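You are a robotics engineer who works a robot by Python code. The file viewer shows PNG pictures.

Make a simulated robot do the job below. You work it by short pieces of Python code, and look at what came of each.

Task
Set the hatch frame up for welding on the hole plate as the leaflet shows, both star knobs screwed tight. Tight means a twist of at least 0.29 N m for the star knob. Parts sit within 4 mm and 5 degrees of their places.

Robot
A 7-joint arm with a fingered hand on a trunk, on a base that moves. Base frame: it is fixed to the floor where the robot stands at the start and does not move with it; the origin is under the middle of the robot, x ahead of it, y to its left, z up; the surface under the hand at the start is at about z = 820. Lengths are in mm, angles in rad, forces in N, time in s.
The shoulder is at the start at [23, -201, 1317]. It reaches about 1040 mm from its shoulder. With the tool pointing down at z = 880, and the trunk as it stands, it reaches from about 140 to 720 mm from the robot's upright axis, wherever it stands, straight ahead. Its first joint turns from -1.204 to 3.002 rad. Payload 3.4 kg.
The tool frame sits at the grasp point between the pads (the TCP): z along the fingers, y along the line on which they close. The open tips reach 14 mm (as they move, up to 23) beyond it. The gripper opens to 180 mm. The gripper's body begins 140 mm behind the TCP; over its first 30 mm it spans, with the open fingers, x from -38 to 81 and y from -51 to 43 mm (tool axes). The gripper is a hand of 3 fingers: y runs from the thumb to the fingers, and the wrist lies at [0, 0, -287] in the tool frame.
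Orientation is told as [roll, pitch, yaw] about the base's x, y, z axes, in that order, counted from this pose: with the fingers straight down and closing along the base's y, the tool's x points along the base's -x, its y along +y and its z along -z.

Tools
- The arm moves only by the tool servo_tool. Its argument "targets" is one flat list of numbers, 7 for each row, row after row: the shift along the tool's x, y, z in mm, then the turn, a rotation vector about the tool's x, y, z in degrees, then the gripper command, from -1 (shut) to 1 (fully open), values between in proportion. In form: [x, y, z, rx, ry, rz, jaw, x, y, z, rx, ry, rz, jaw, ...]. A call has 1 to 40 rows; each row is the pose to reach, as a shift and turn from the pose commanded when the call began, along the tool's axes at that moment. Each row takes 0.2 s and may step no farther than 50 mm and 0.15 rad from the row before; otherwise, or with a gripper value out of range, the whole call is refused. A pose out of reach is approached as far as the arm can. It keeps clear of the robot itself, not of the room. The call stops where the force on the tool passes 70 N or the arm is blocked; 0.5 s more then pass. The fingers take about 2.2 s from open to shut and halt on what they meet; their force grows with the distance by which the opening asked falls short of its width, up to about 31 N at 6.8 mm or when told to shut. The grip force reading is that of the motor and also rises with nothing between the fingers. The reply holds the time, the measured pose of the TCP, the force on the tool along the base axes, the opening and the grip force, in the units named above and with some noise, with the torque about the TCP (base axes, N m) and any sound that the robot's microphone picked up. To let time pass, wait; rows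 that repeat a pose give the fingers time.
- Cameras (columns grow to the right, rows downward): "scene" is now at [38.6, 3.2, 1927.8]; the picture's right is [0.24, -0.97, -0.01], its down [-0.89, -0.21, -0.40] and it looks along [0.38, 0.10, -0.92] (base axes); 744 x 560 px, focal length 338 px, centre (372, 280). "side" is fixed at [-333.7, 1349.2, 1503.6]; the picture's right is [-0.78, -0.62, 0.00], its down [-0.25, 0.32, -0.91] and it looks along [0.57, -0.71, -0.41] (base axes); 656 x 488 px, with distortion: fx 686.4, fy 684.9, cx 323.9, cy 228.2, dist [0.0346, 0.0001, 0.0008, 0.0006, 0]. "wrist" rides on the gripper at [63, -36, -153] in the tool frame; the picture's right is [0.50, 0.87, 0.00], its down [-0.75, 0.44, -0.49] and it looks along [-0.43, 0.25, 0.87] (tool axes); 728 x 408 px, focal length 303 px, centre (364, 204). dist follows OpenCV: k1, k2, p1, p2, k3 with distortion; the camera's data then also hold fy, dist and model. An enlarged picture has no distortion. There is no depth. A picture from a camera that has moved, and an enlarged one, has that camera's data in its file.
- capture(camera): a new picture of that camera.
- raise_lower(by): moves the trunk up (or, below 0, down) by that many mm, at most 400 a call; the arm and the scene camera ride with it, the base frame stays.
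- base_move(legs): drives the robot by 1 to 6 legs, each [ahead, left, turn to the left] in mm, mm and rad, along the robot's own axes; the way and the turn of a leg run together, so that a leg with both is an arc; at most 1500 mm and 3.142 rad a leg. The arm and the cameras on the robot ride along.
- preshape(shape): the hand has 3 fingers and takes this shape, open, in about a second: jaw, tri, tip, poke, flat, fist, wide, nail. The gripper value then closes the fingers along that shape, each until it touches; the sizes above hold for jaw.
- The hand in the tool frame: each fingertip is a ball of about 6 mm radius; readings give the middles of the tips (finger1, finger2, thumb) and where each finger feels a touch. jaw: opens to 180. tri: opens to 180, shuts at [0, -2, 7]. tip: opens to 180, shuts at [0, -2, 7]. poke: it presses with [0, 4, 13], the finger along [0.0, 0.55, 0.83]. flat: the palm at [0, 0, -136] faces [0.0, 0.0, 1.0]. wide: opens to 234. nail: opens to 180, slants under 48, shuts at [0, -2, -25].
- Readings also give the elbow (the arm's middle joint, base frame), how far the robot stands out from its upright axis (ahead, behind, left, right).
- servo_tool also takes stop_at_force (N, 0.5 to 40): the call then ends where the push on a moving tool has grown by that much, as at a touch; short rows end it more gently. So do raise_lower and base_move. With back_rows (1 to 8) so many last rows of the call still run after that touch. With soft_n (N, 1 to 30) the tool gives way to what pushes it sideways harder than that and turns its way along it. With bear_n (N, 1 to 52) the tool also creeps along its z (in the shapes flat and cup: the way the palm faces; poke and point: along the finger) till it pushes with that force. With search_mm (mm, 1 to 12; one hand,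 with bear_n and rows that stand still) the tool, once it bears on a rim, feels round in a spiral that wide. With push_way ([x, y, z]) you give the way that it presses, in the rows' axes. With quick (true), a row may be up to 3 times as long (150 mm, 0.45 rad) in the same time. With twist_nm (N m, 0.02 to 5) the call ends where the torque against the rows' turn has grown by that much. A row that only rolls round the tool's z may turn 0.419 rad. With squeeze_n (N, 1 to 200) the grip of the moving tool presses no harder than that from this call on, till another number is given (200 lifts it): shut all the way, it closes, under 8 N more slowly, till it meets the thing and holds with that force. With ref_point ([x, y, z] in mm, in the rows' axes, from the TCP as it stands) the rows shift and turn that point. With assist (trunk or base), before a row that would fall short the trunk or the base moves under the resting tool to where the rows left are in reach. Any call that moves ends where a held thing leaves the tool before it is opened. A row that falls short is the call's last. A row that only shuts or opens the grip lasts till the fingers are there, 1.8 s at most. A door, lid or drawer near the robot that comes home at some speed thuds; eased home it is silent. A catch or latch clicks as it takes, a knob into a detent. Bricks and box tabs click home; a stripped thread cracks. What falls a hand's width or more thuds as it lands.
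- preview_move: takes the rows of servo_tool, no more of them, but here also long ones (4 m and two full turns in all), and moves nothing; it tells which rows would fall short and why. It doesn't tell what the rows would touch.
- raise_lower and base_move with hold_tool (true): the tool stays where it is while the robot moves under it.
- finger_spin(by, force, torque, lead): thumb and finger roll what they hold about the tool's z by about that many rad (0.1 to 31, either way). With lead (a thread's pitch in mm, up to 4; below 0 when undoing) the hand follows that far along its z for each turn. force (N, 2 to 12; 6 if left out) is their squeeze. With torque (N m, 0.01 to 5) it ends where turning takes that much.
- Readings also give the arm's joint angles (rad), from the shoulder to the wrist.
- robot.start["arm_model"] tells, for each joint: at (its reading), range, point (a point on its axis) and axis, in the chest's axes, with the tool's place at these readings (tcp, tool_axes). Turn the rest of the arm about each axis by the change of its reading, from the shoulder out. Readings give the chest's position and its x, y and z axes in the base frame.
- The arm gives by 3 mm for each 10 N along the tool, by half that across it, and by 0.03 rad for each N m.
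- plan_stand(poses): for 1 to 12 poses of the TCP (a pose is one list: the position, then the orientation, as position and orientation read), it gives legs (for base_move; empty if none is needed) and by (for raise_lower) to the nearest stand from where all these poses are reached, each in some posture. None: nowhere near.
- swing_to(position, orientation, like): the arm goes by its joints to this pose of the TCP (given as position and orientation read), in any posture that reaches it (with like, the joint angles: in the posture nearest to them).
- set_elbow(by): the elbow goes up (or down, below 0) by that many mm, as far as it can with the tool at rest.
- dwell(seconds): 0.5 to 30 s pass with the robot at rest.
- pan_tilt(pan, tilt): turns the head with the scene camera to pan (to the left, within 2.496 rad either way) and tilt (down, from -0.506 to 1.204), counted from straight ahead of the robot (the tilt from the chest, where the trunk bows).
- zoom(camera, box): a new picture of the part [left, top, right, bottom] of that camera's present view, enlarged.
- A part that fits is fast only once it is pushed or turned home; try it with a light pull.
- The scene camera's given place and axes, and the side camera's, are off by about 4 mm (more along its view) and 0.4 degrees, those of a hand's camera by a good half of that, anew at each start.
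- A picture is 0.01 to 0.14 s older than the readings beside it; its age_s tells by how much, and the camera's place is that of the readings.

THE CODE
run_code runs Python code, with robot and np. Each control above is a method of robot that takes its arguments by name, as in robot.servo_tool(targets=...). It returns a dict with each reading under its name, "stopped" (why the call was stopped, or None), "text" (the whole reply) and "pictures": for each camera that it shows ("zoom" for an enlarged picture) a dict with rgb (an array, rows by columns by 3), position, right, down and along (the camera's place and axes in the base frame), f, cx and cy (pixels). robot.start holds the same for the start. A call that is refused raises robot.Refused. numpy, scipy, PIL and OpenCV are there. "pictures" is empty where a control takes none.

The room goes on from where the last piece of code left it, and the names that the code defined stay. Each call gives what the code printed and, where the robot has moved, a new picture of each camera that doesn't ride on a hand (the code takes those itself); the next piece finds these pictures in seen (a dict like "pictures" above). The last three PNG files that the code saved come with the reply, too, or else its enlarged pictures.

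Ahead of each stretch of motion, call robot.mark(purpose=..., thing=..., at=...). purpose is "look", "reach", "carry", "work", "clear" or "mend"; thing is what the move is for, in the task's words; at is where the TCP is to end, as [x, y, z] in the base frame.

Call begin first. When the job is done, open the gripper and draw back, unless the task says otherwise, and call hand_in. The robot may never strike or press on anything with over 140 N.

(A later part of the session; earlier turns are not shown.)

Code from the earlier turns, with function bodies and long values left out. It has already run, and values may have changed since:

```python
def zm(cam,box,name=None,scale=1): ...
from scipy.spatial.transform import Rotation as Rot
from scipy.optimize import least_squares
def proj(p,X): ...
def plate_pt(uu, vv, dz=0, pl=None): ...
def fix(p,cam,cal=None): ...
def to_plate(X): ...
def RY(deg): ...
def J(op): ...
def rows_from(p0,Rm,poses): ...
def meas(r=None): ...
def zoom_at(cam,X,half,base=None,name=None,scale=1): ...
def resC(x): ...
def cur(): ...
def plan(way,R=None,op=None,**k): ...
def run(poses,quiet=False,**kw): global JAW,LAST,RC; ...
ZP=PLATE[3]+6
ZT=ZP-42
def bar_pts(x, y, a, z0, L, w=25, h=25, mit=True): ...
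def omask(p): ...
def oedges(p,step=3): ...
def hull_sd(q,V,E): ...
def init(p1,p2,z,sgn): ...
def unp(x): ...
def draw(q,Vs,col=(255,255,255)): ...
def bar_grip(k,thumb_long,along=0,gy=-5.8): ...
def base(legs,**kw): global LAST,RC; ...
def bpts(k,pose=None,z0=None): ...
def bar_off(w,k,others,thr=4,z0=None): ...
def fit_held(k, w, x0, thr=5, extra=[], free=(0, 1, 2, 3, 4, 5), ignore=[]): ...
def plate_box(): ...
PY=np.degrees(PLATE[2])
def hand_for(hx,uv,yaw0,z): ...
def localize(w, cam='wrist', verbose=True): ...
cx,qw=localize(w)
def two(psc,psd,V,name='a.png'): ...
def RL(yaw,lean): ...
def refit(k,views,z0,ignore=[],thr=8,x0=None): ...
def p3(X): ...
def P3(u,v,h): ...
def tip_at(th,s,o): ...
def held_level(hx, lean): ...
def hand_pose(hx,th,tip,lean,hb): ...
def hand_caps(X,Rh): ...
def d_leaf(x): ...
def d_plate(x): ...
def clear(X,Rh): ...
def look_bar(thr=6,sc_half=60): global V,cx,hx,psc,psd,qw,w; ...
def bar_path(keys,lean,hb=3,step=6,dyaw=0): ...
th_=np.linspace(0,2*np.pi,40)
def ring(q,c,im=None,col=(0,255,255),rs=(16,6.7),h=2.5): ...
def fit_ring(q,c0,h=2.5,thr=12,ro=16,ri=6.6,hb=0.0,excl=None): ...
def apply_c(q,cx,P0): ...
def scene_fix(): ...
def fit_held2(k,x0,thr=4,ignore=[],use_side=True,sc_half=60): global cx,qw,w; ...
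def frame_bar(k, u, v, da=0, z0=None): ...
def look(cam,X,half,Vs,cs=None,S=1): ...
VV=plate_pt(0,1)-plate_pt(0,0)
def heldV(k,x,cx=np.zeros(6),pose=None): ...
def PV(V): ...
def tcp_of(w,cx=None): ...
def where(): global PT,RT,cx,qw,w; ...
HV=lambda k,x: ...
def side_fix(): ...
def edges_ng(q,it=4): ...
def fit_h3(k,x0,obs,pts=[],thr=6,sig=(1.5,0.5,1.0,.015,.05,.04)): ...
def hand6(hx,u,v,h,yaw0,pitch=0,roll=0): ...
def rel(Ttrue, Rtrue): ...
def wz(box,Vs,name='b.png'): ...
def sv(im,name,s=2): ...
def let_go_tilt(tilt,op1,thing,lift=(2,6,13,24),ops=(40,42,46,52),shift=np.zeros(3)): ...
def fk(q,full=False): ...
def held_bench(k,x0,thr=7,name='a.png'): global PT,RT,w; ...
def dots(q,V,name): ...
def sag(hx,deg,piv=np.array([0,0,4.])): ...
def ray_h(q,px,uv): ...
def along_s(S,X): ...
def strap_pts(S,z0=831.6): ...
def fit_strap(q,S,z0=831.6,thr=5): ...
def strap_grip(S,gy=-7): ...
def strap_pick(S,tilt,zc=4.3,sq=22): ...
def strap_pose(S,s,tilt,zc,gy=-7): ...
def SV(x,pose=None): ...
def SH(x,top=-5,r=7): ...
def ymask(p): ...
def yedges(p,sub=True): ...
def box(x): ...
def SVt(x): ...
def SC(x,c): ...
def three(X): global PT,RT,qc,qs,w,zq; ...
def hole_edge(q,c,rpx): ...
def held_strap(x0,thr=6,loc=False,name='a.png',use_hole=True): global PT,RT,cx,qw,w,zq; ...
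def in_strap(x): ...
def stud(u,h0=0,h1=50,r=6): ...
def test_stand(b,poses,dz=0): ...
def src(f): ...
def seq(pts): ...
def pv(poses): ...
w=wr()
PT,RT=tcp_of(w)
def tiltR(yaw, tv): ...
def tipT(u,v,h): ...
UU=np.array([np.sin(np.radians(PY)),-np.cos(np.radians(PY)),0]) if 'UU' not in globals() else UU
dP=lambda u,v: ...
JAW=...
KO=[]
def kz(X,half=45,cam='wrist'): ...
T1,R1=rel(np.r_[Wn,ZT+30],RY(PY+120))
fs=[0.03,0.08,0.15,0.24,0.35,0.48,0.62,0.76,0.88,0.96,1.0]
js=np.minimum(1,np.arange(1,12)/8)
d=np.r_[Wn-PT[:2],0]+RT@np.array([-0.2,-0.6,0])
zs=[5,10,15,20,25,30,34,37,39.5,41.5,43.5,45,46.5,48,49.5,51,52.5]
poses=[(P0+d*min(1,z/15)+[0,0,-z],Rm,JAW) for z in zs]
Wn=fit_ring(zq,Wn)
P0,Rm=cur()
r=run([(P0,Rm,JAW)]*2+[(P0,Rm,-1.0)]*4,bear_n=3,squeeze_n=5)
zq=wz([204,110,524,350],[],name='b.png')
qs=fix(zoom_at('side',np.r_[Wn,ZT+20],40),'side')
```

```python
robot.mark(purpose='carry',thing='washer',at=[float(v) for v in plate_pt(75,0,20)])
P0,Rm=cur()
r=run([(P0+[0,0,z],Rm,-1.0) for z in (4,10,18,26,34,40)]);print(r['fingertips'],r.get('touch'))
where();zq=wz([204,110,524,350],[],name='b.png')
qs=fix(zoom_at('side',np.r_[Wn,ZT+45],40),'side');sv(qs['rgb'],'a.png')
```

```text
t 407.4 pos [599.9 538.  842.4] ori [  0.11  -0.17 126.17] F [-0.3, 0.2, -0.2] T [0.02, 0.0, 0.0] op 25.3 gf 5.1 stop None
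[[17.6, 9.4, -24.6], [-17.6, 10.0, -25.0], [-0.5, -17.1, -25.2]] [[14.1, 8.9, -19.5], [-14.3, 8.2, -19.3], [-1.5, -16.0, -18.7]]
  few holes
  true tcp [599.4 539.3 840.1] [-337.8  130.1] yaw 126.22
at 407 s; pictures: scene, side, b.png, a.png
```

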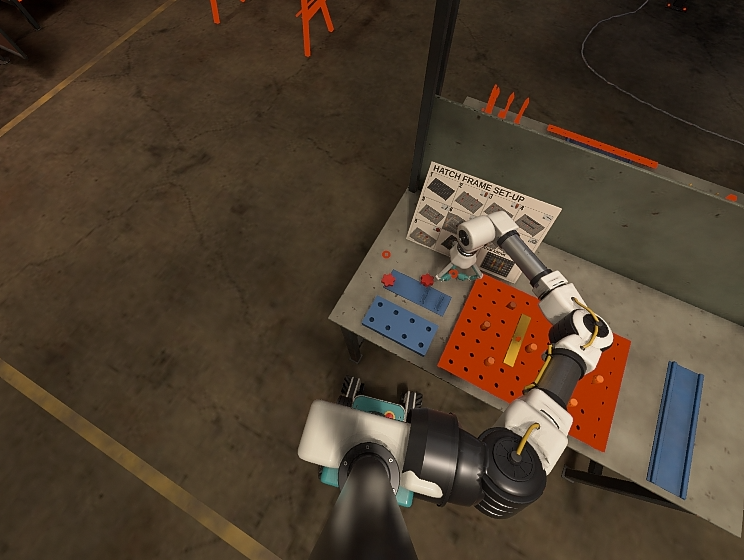

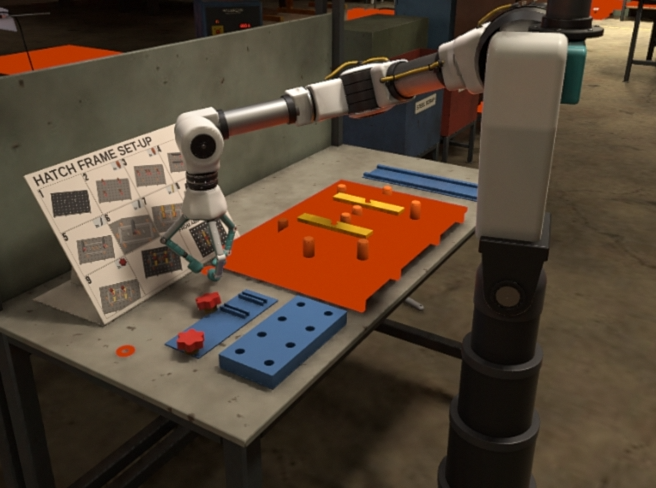

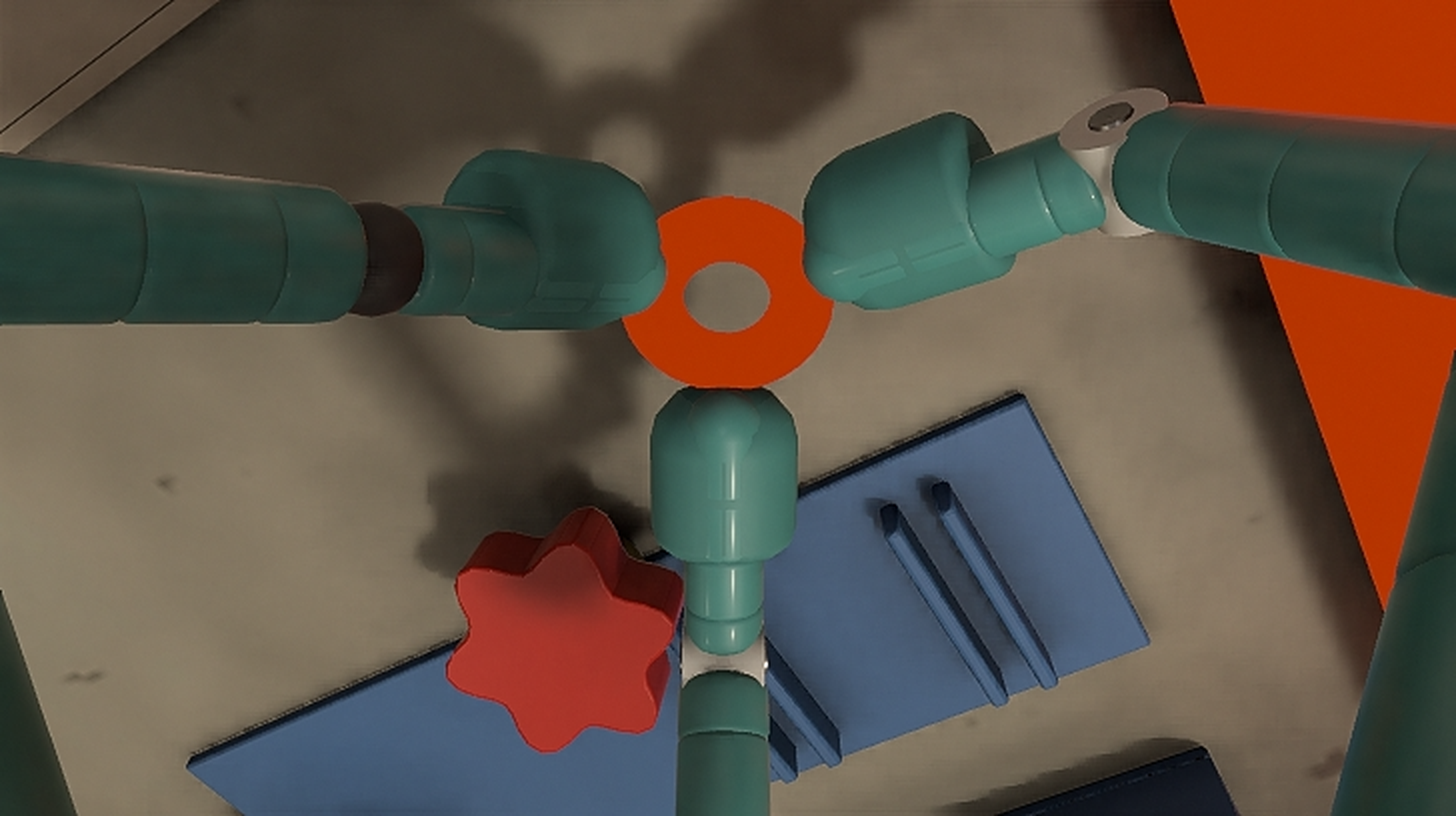

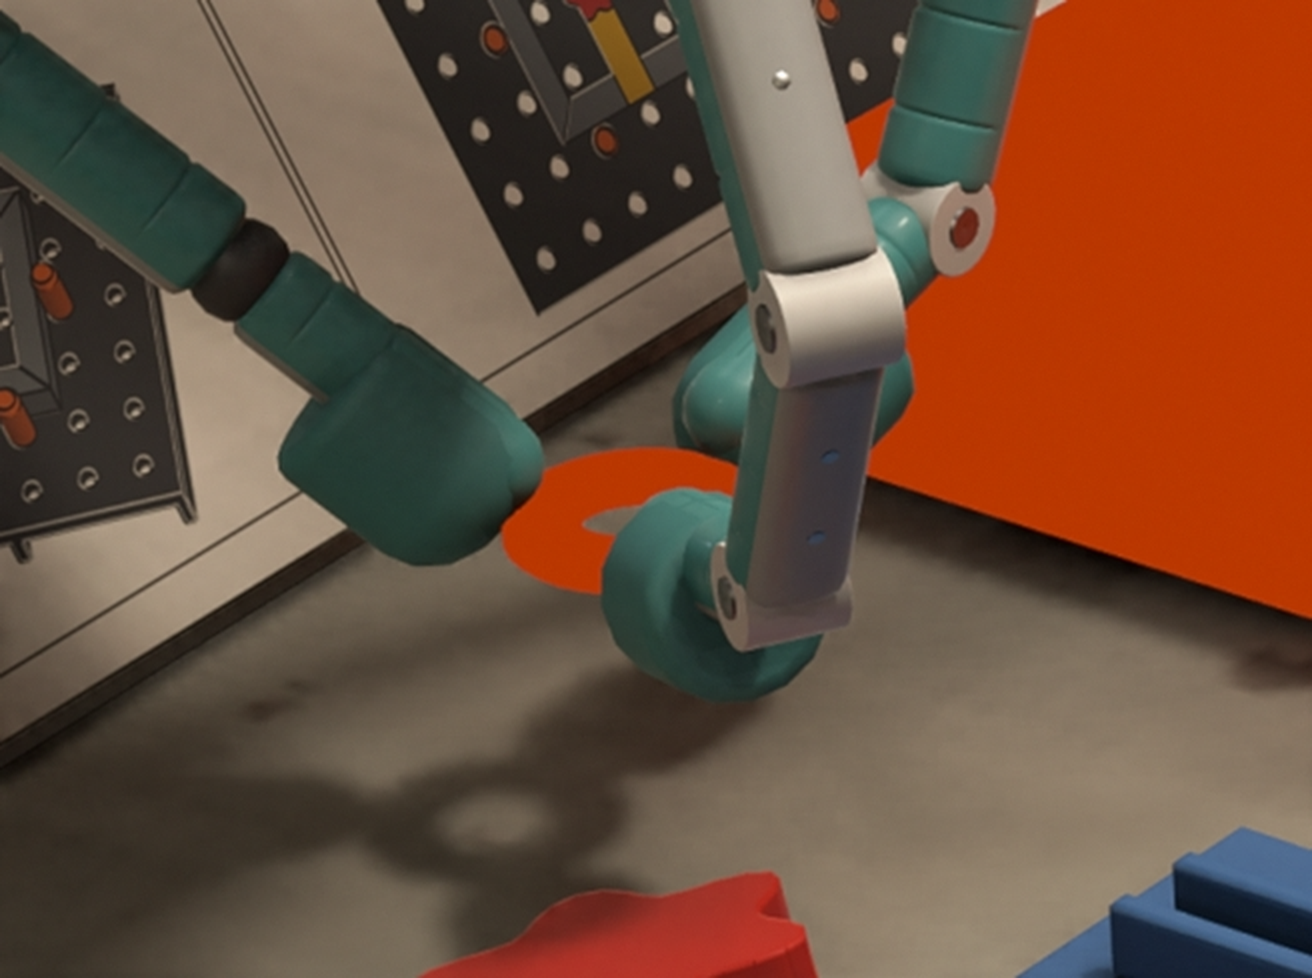

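```python
def WVv(x,r,dz):
    V0=np.c_[r*np.cos(th_),r*np.sin(th_),np.full(40,dz)];return PT+(V0@Rot.from_rotvec([x[3],x[4],0]).as_matrix().T+x[:3])@RT.T
def held_washer(x0,name='b.png',thr=10):
    global zq
    c=proj(qw,PT+RT@x0[:3])[0];zq=wz([c[0]-80,c[1]-45,c[0]+80,c[1]+45],[],name=name);E=edges_ng(zq,6)
    def sd(x,E):
        o=hull_sd(zq,np.r_[WVv(x,16,-1.25),WVv(x,16,1.25)],E);i=np.maximum(hull_sd(zq,WVv(x,6.6,-1.25),E),hull_sd(zq,WVv(x,6.6,1.25),E));return np.maximum(o,-i)
    x=np.array(x0,float)
    for t in (thr*2,thr,thr/2,3):
        Es=E[np.abs(sd(x,E))<t];s=least_squares(lambda x:np.r_[sd(x,Es)*np.sqrt(100/len(Es)),(x-x0)/[3,3,.5,.03,.03]],x,loss='cauchy',f_scale=t/3,x_scale=[1,1,1,.02,.02]);x=s.x
    print('  washer in hand',x[:3],np.degrees(x[3:]),len(Es),np.abs(sd(x,Es)).mean().round(2));dots(zq,[WVv(x,16,-1.25),WVv(x,6.6,-1.25)],name);return x
xw=held_washer(np.array([0,0.3,-16.7,0,0]))
```

```text
washer in hand [ -1.28   -0.379 -15.4  ] [-0.186 -0.249] 938 0.83
at 407 s; pictures: b.png
```

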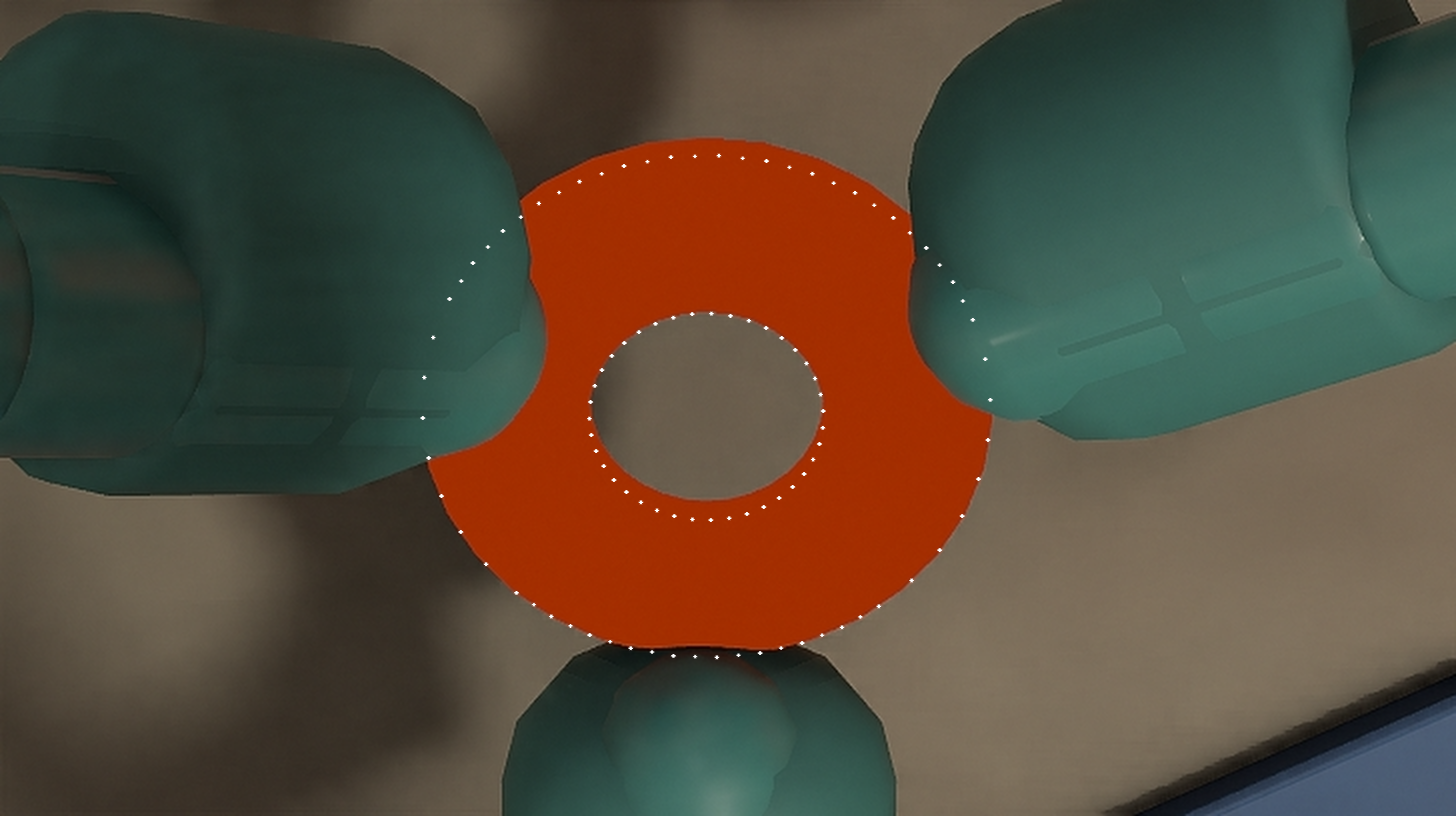

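```python
xw=np.array([-1.0,-0.5,-16.0,0,0])
Rw=RY(PY+120)
def wT(u,h,Rw): return plate_pt(u,0,h)-Rw@xw[:3]
P0,Rm=cur();Tt=wT(75,61,Rw)
way=[P0+[0,0,85]-VV*10+UU*10,wT(30,86,Rw)+VV*12,Tt]
poses=plan(way,Rw,None,rad=45,vmax=34,acc=7);print(len(poses))
print(np.array([np.r_[to_plate(p),p[2]+16-ZP] for p,_,_ in poses]).round(0).tolist())
t=robot.preview_move(targets=rows_from(P0,Rm,poses))['text'];print(t)
if 'fall short' not in t:
    r=run(poses);print(r['fingertips'],r.get('touch'))
    where();C=PT+RT@xw[:3];print(to_plate(C),C[2]-ZP)
    c=proj(qw,C)[0];zq=wz([c[0]-80,c[1]-55,c[0]+80,c[1]+35],[],name='b.png');dots(zq,[WVv(xw,16,-1.25),WVv(xw,6.6,-1.25),stud(75,35,50,6)],'b.png')
```

```text
20
[[-336.0, 130.0, 3.0], [-335.0, 129.0, 13.0], [-333.0, 127.0, 30.0], [-329.0, 124.0, 53.0], [-312.0, 117.0, 76.0], [-283.0, 107.0, 84.0], [-251.0, 98.0, 84.0], [-220.0, 88.0, 84.0], [-189.0, 79.0, 84.0], [-158.0, 69.0, 85.0], [-127.0, 60.0, 85.0], [-95.0, 50.0, 85.0], [-64.0, 41.0, 85.0], [-33.0, 31.0, 86.0], [-2.0, 22.0, 85.0], [27.0, 14.0, 81.0], [48.0, 8.0, 75.0], [63.0, 3.0, 68.0], [73.0, 1.0, 63.0], [76.0, 0.0, 61.0]]
every row is in reach
fingertips at the last pose, as now bent (base frame): [[515.0, 95.0, 929.0], [496.0, 123.0, 929.0], [527.0, 125.0, 930.0]]
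t 412.0 pos [514.  113.5 904.7] ori [  0.    -0.17 126.28] F [-0.3, 0.0, 0.7] T [-0.02, -0.01, 0.01] op 26.6 gf 5.1 stop None
[[17.4, 9.2, -25.2], [-17.6, 10.0, -25.0], [-0.3, -18.4, -27.0]] [[13.1, 8.1, -20.2], [-12.7, 7.1, -19.8], [-0.9, -17.3, -20.2]]
  localize 8 [ 1.135 -0.886 -0.197] [-0.001 -0.05  -0.026] res px 0.17
  true tcp [514.5 113.  904.2] [77.1  0.7] yaw 126.22
[75.945  0.64 ] 60.26051527901848
at 412 s; pictures: scene, side, b.png
```

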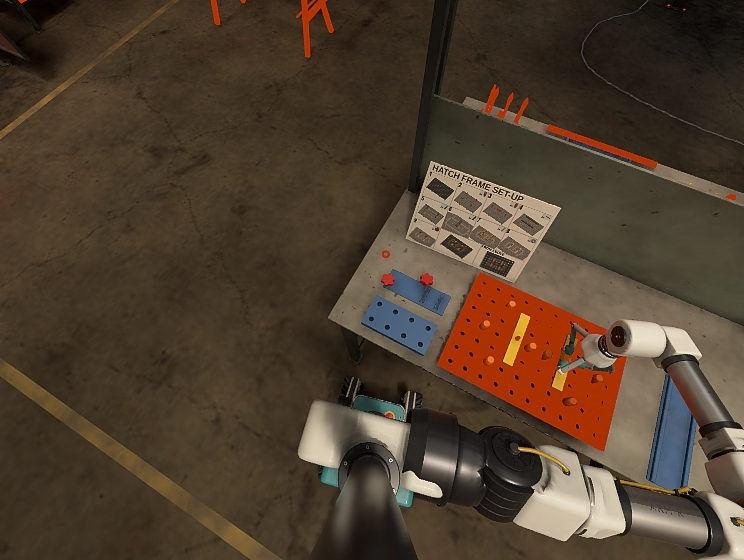

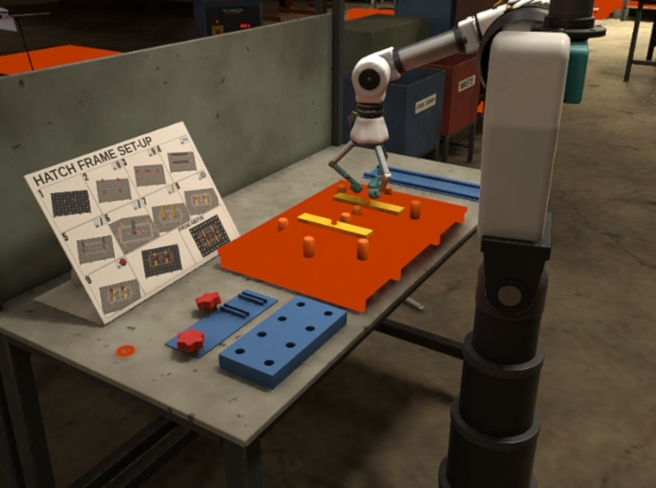

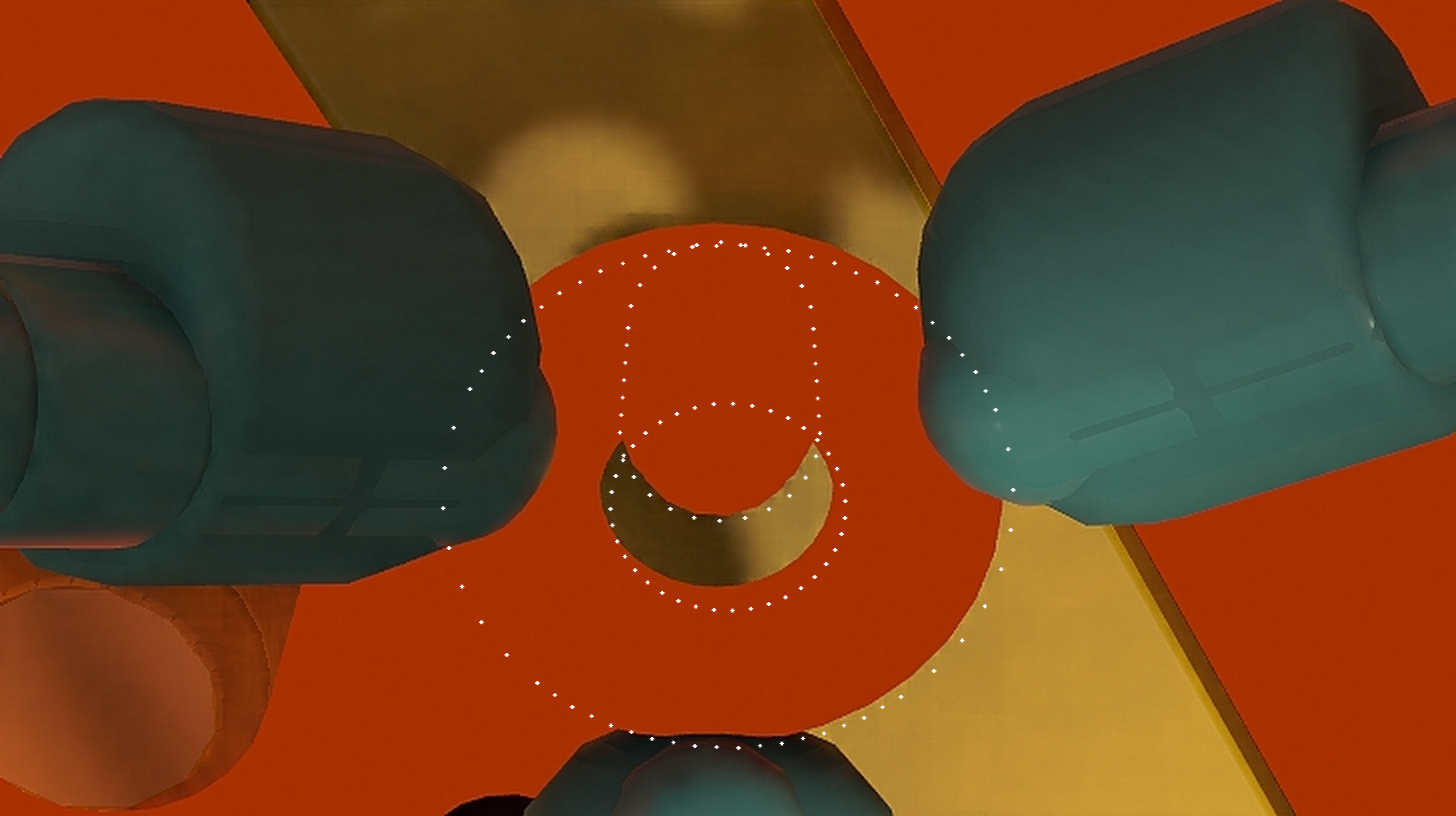

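```python
xw=held_washer(xw,name='a.png');C=PT+RT@xw[:3];print(to_plate(C),C[2]-ZP)
T1,R1=rel(wT(75,54,Rw),Rw);T2,_=rel(wT(75,33.5,Rw),Rw);P0,Rm=cur();print(T1-P0)
poses=[(P0+(T1-P0)*[0.7,0.7,0.5],R1,-1.0),(T1,R1,-1.0)]+[(T1+[0,0,-z],R1,-1.0) for z in (1.5,3,4.5,6.5,9,12,14.5,16.5,18,19.3,20.5)]
r=run(poses,stop_at_force=2);print(r['fingertips'],r.get('touch'))
where();C=PT+RT@xw[:3];print(to_plate(C),C[2]-ZP)
c=proj(qw,C)[0];zq=wz([c[0]-80,c[1]-45,c[0]+80,c[1]+45],[],name='b.png');dots(zq,[WVv(xw,16,-1.25),stud(75,37,50,6)],'b.png')
qs=fix(zoom_at('side',plate_pt(75,0,45),30),'side');sv(qs['rgb'],'c.png')
```

```text
washer in hand [ -0.928  -1.327 -16.522] [1.172 0.341] 730 0.71
[75.591  1.394] 60.779674111806116
[-1.407  0.463 -6.783]
t 415.2 pos [512.8 113.1 879.5] ori [ -0.34  -0.11 125.76] F [-0.3, 0.5, 0.2] T [0.03, -0.03, -0.01] op 27.3 gf 5.2 stop stopped in row 13: the force on the tool changed by as much as was asked; the commanded pose now lies on the row's line, as far along as the tool got
[[17.5, 8.4, -25.6], [-16.8, 8.0, -26.1], [-0.3, -18.4, -27.0]] [[14.1, 8.2, -19.7], [-13.6, 6.9, -20.1], [-1.5, -16.8, -19.7]]
  localize 7 [ 0.95  -0.459 -0.574] [ 0.009 -0.032 -0.103] res px 0.13
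  true tcp [512.9 112.7 880.1] [77.3 -0.9] yaw 125.73
[75.885 -0.295] 36.72644368415331
at 415 s; pictures: scene, side, a.png, b.png, c.png
```

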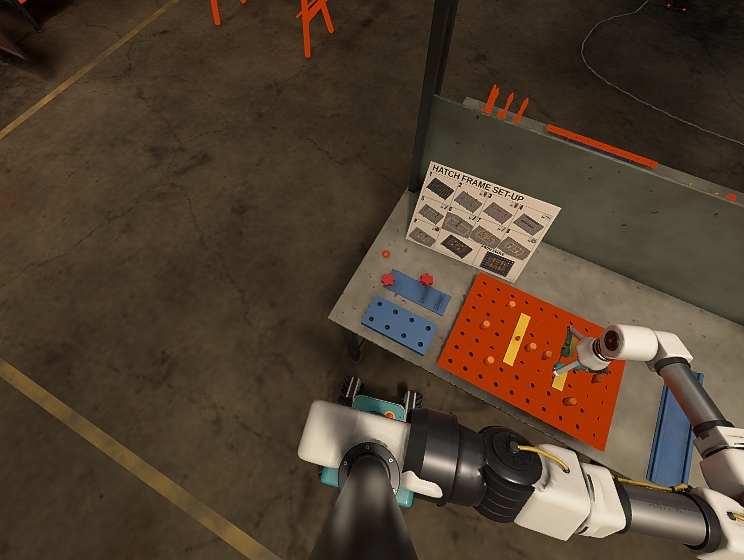

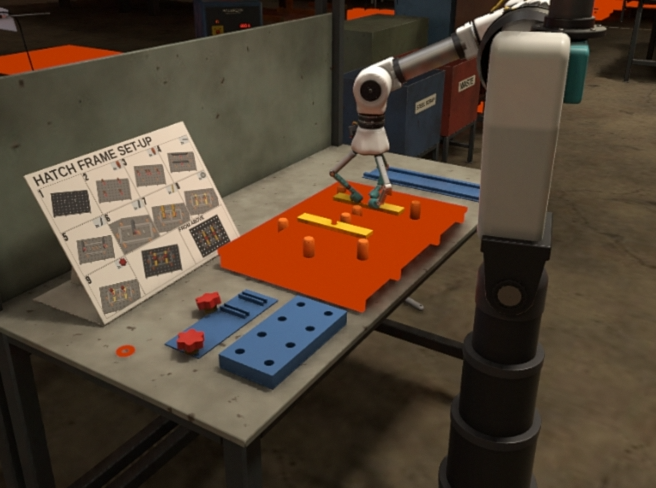

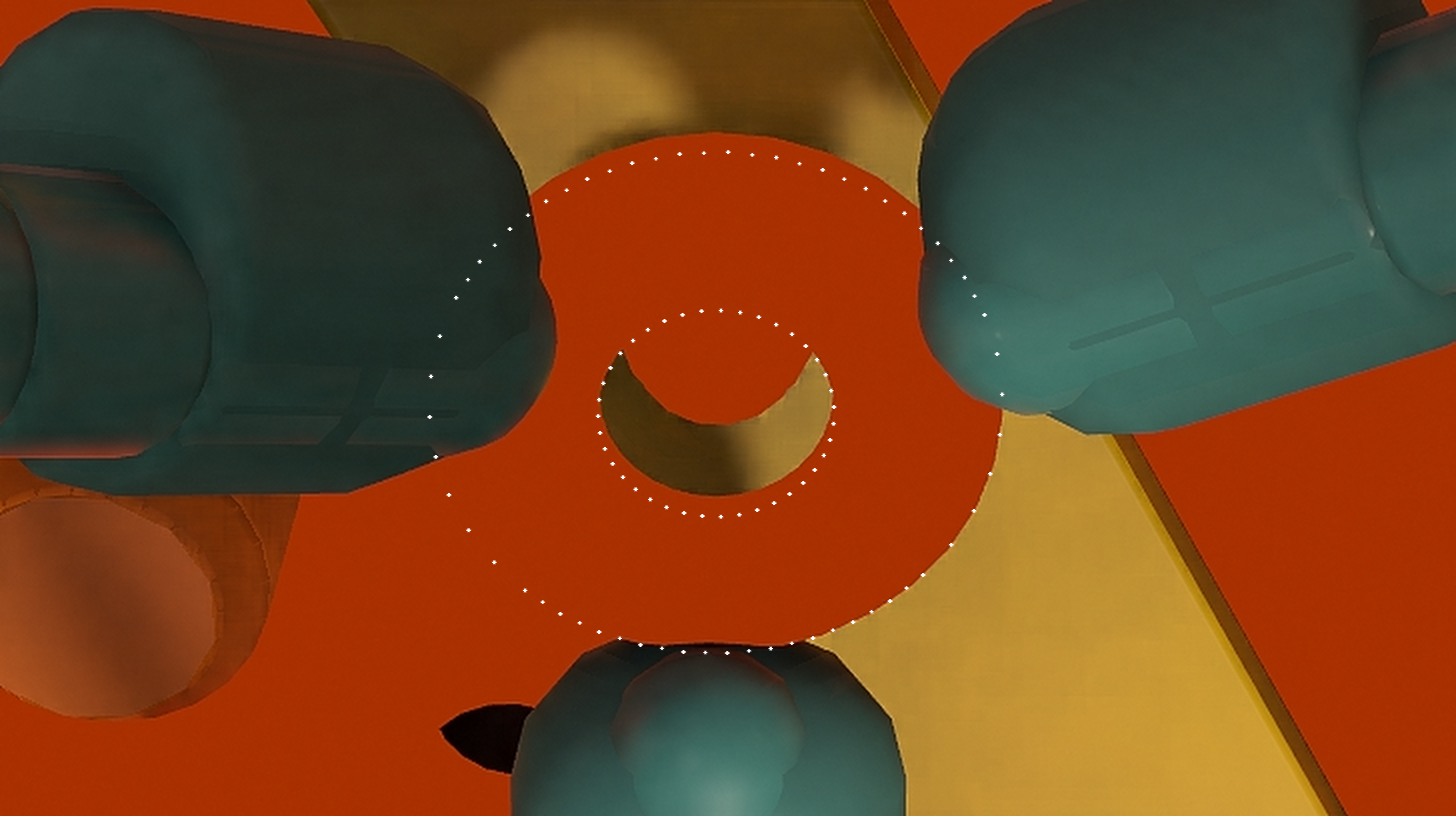

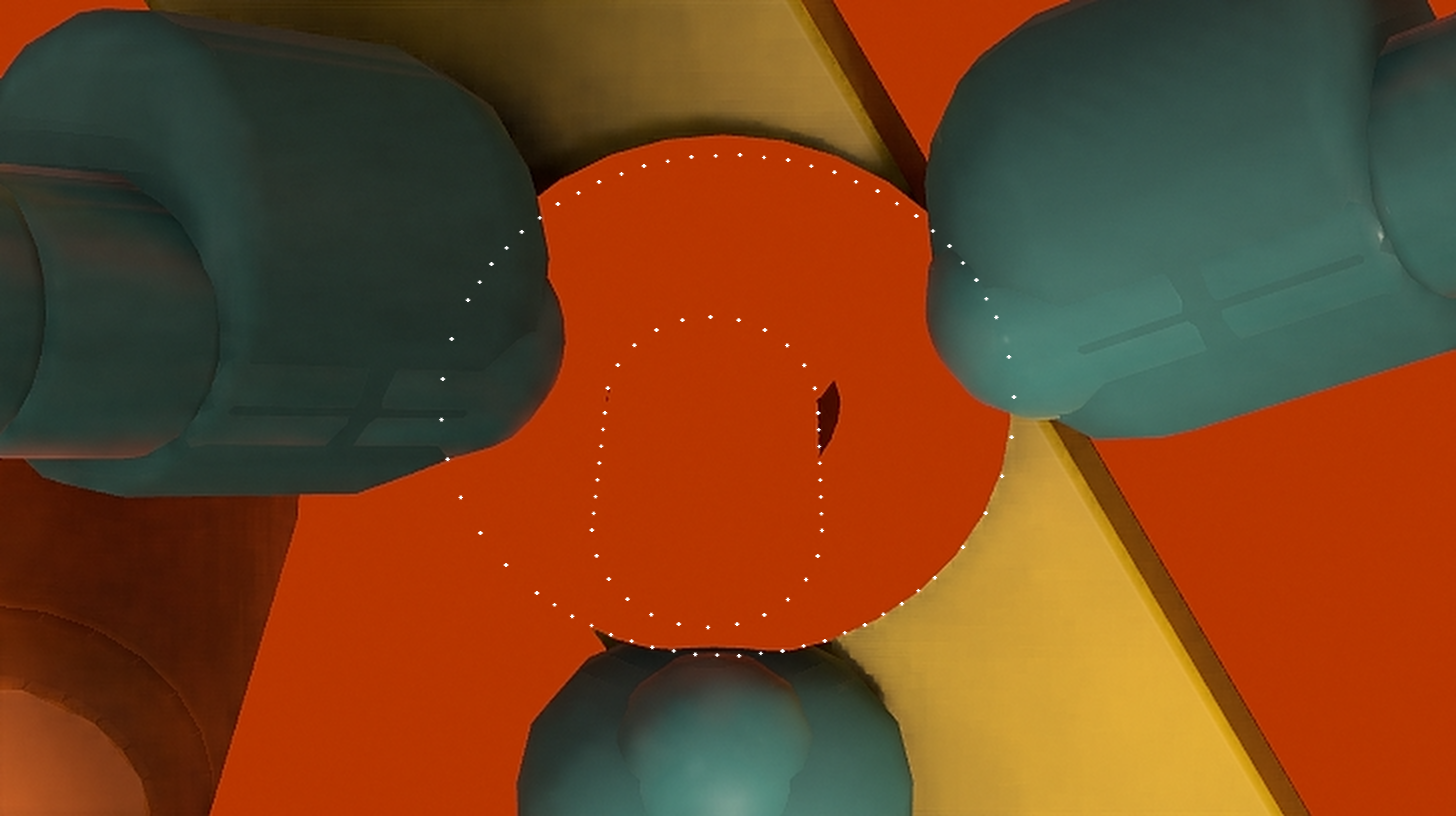

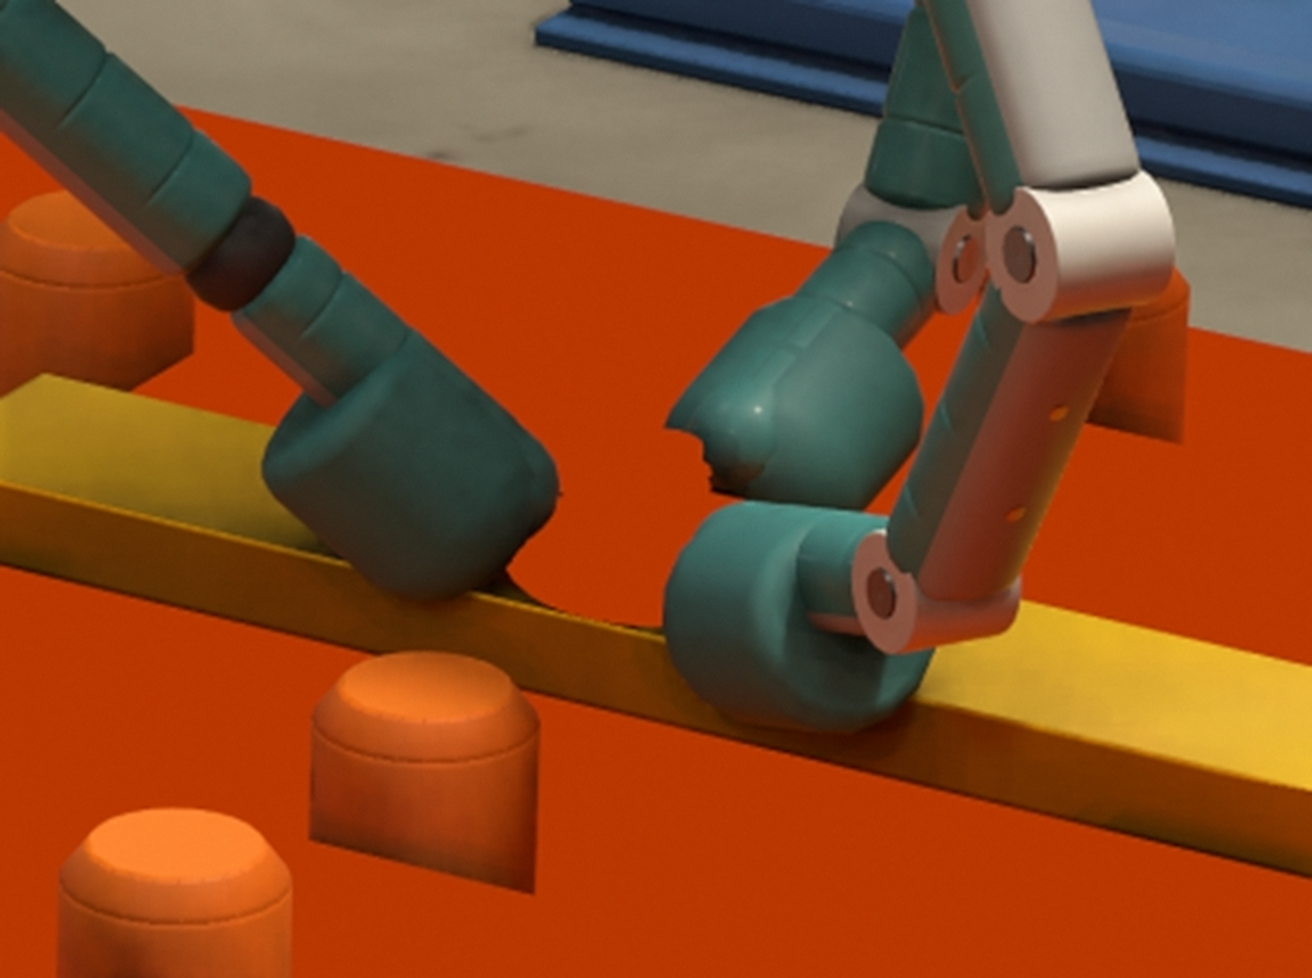

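```python
P0,Rm=cur();robot.mark(purpose='clear',thing='washer',at=[float(P0[0]),float(P0[1]),float(P0[2]+40)])
r=run([(P0+[0,0,0.6],Rm,J(34)),(P0+[0,0,1.5],Rm,J(42)),(P0+[0,0,1.5],Rm,J(42))]);print(r['fingertips'],r.get('touch'))
where();c=proj(qw,plate_pt(75,0,36))[0];zq=wz([c[0]-80,c[1]-45,c[0]+80,c[1]+45],[],name='b.png')
Wa=np.array([549.5,782.5]);Rw=RY(PY+180);P0,Rm=cur()
way=[P0+[0,0,62],P3(-480,90,135),np.r_[Wa,ZT+75],np.r_[Wa,ZT+22]]
poses=plan(way,Rw,None,rad=45,turn=(0.1,0.85));print(len(poses))
print(np.array([np.r_[to_plate(p),p[2]+16-ZP] for p,_,_ in poses]).round(0).tolist())
t=robot.preview_move(targets=rows_from(P0,Rm,poses+[(np.r_[Wa,ZT-18],Rw,JAW)]))['text'];print(t)
```

```text
t 416.7 pos [511.7 114.2 881.3] ori [ -0.34  -0.11 125.65] F [0.0, 0.4, 0.5] T [0.02, 0.0, 0.01] op 41.5 gf 0.1 stop None
[[24.4, 13.6, -24.7], [-24.0, 14.0, -25.5], [0.4, -26.2, -24.3]] None
  localize 7 [ 0.879 -0.791 -0.078] [-0.042  0.016 -0.086] res px 0.11
  true tcp [513.1 113.  880.8] [77.  -0.7] yaw 125.69
22
[[76.0, -2.0, 44.0], [75.0, -2.0, 61.0], [65.0, -0.0, 87.0], [30.0, 6.0, 100.0], [-12.0, 12.0, 101.0], [-53.0, 19.0, 102.0], [-95.0, 26.0, 102.0], [-136.0, 33.0, 103.0], [-178.0, 40.0, 104.0], [-220.0, 47.0, 104.0], [-261.0, 54.0, 105.0], [-303.0, 61.0, 106.0], [-344.0, 68.0, 107.0], [-386.0, 74.0, 107.0], [-427.0, 81.0, 108.0], [-469.0, 88.0, 105.0], [-508.0, 94.0, 92.0], [-545.0, 100.0, 72.0], [-573.0, 104.0, 46.0], [-584.0, 106.0, 20.0], [-585.0, 106.0, 2.0], [-585.0, 106.0, -4.0]]
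every row is in reach
fingertips at the last pose, as now bent (base frame): [[576.0, 773.0, 825.0], [528.0, 767.0, 824.0], [548.0, 810.0, 824.0]]
at 417 s; pictures: scene, side, b.png
```

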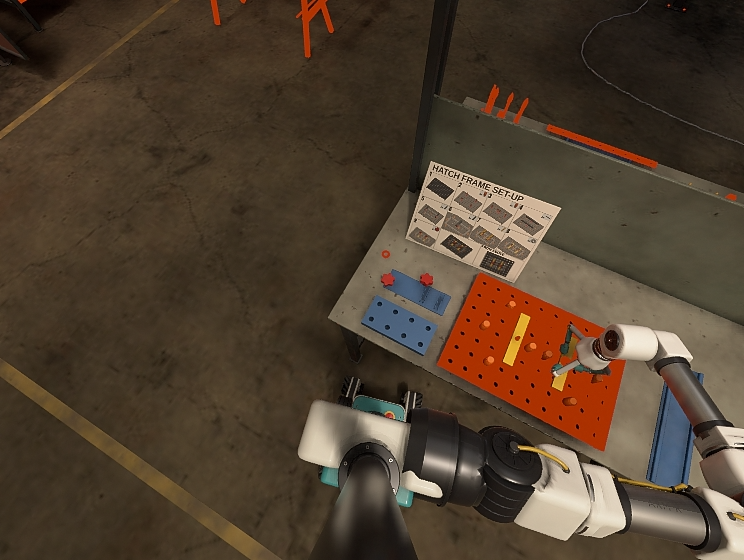

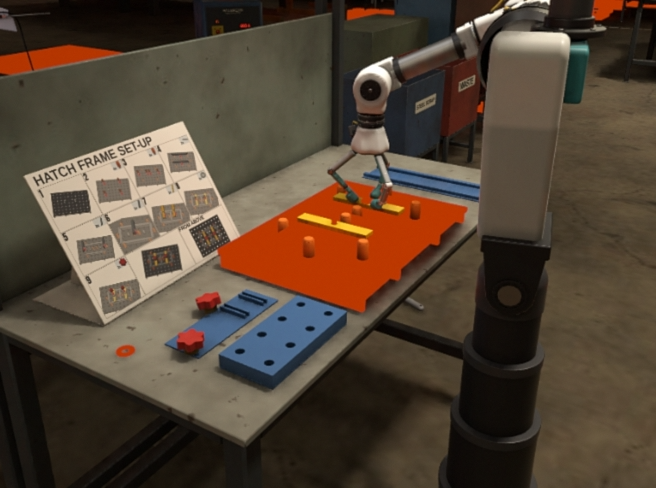

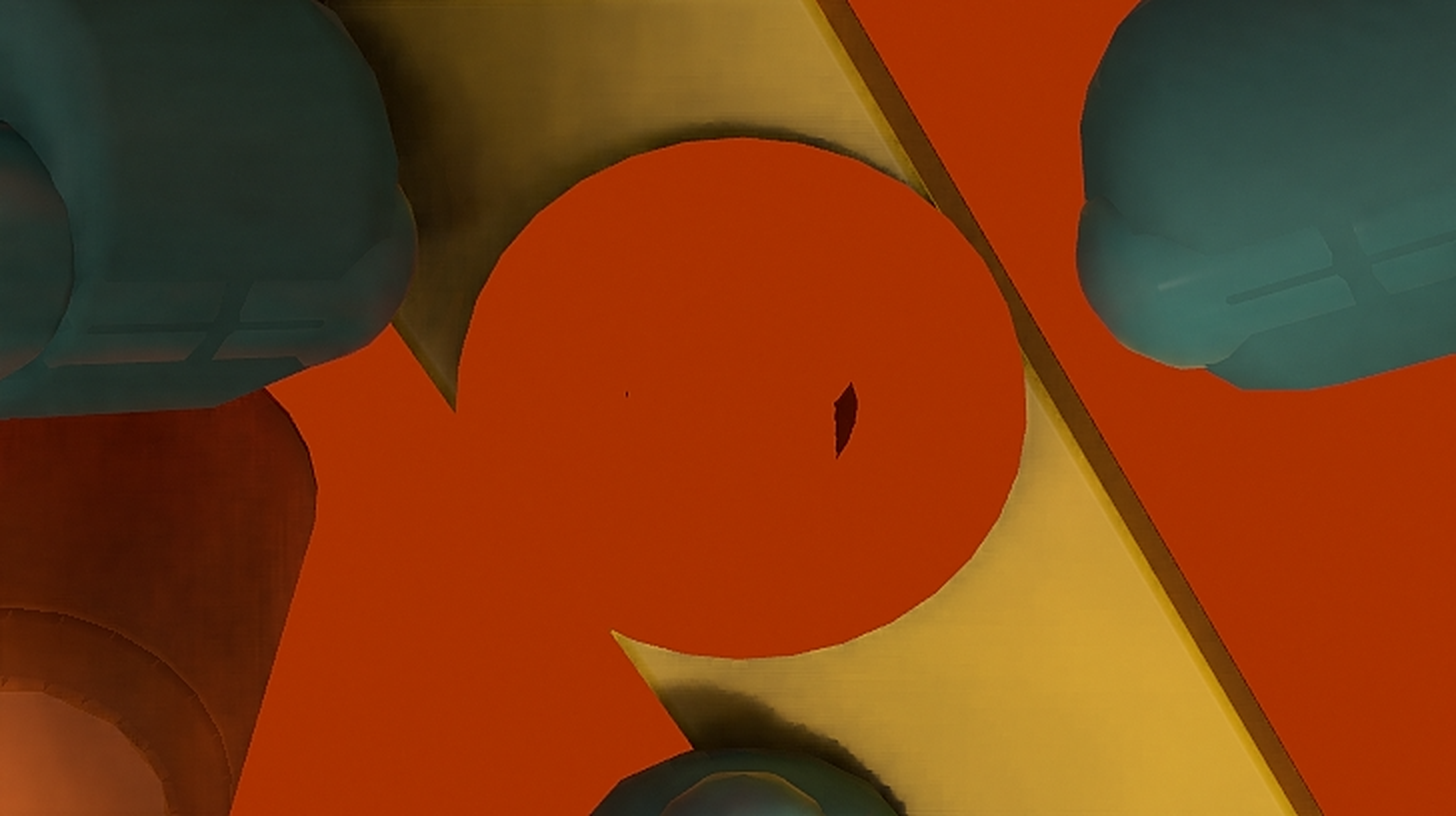

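```python
robot.mark(purpose='reach',thing='second washer',at=[float(Wa[0]),float(Wa[1]),ZT-15])
r=run(poses);print(r['fingertips'],r['joint angles'])
where();c=proj(qw,np.r_[Wa,ZT])[0];zq=wz([c[0]-80,c[1]-45,c[0]+80,c[1]+45],[],name='b.png');Wa=fit_ring(zq,Wa,thr=30);print(RT.T@(np.r_[Wa,ZT]-PT))
sv(ring(zq,to_plate(Wa)),'b.png');sv(w['rgb'],'a.png')
KO.append((kz([537,603,840]),kz([457,714,840],50)))
```

```text
t 421.7 pos [551.2 783.  840.3] ori [   0.11    0.11 -174.01] F [-0.1, 1.4, 0.2] T [0.01, 0.03, 0.0] op 41.5 gf 0.0 stop None
[[24.4, 13.6, -24.7], [-24.0, 14.0, -25.5], [0.4, -26.2, -24.3]] [1.218, -0.01, -1.375, 0.744, -1.967, 1.435, -0.572]
  few holes
  true tcp [551.6 781.9 839.9] [-584.1  108.3] yaw -173.96
  washer [548.1 782.3] [-584.9  104.8] 1106 0.6
[-3.477 -0.86  21.904]
at 422 s; pictures: scene, side, b.png, a.png
```

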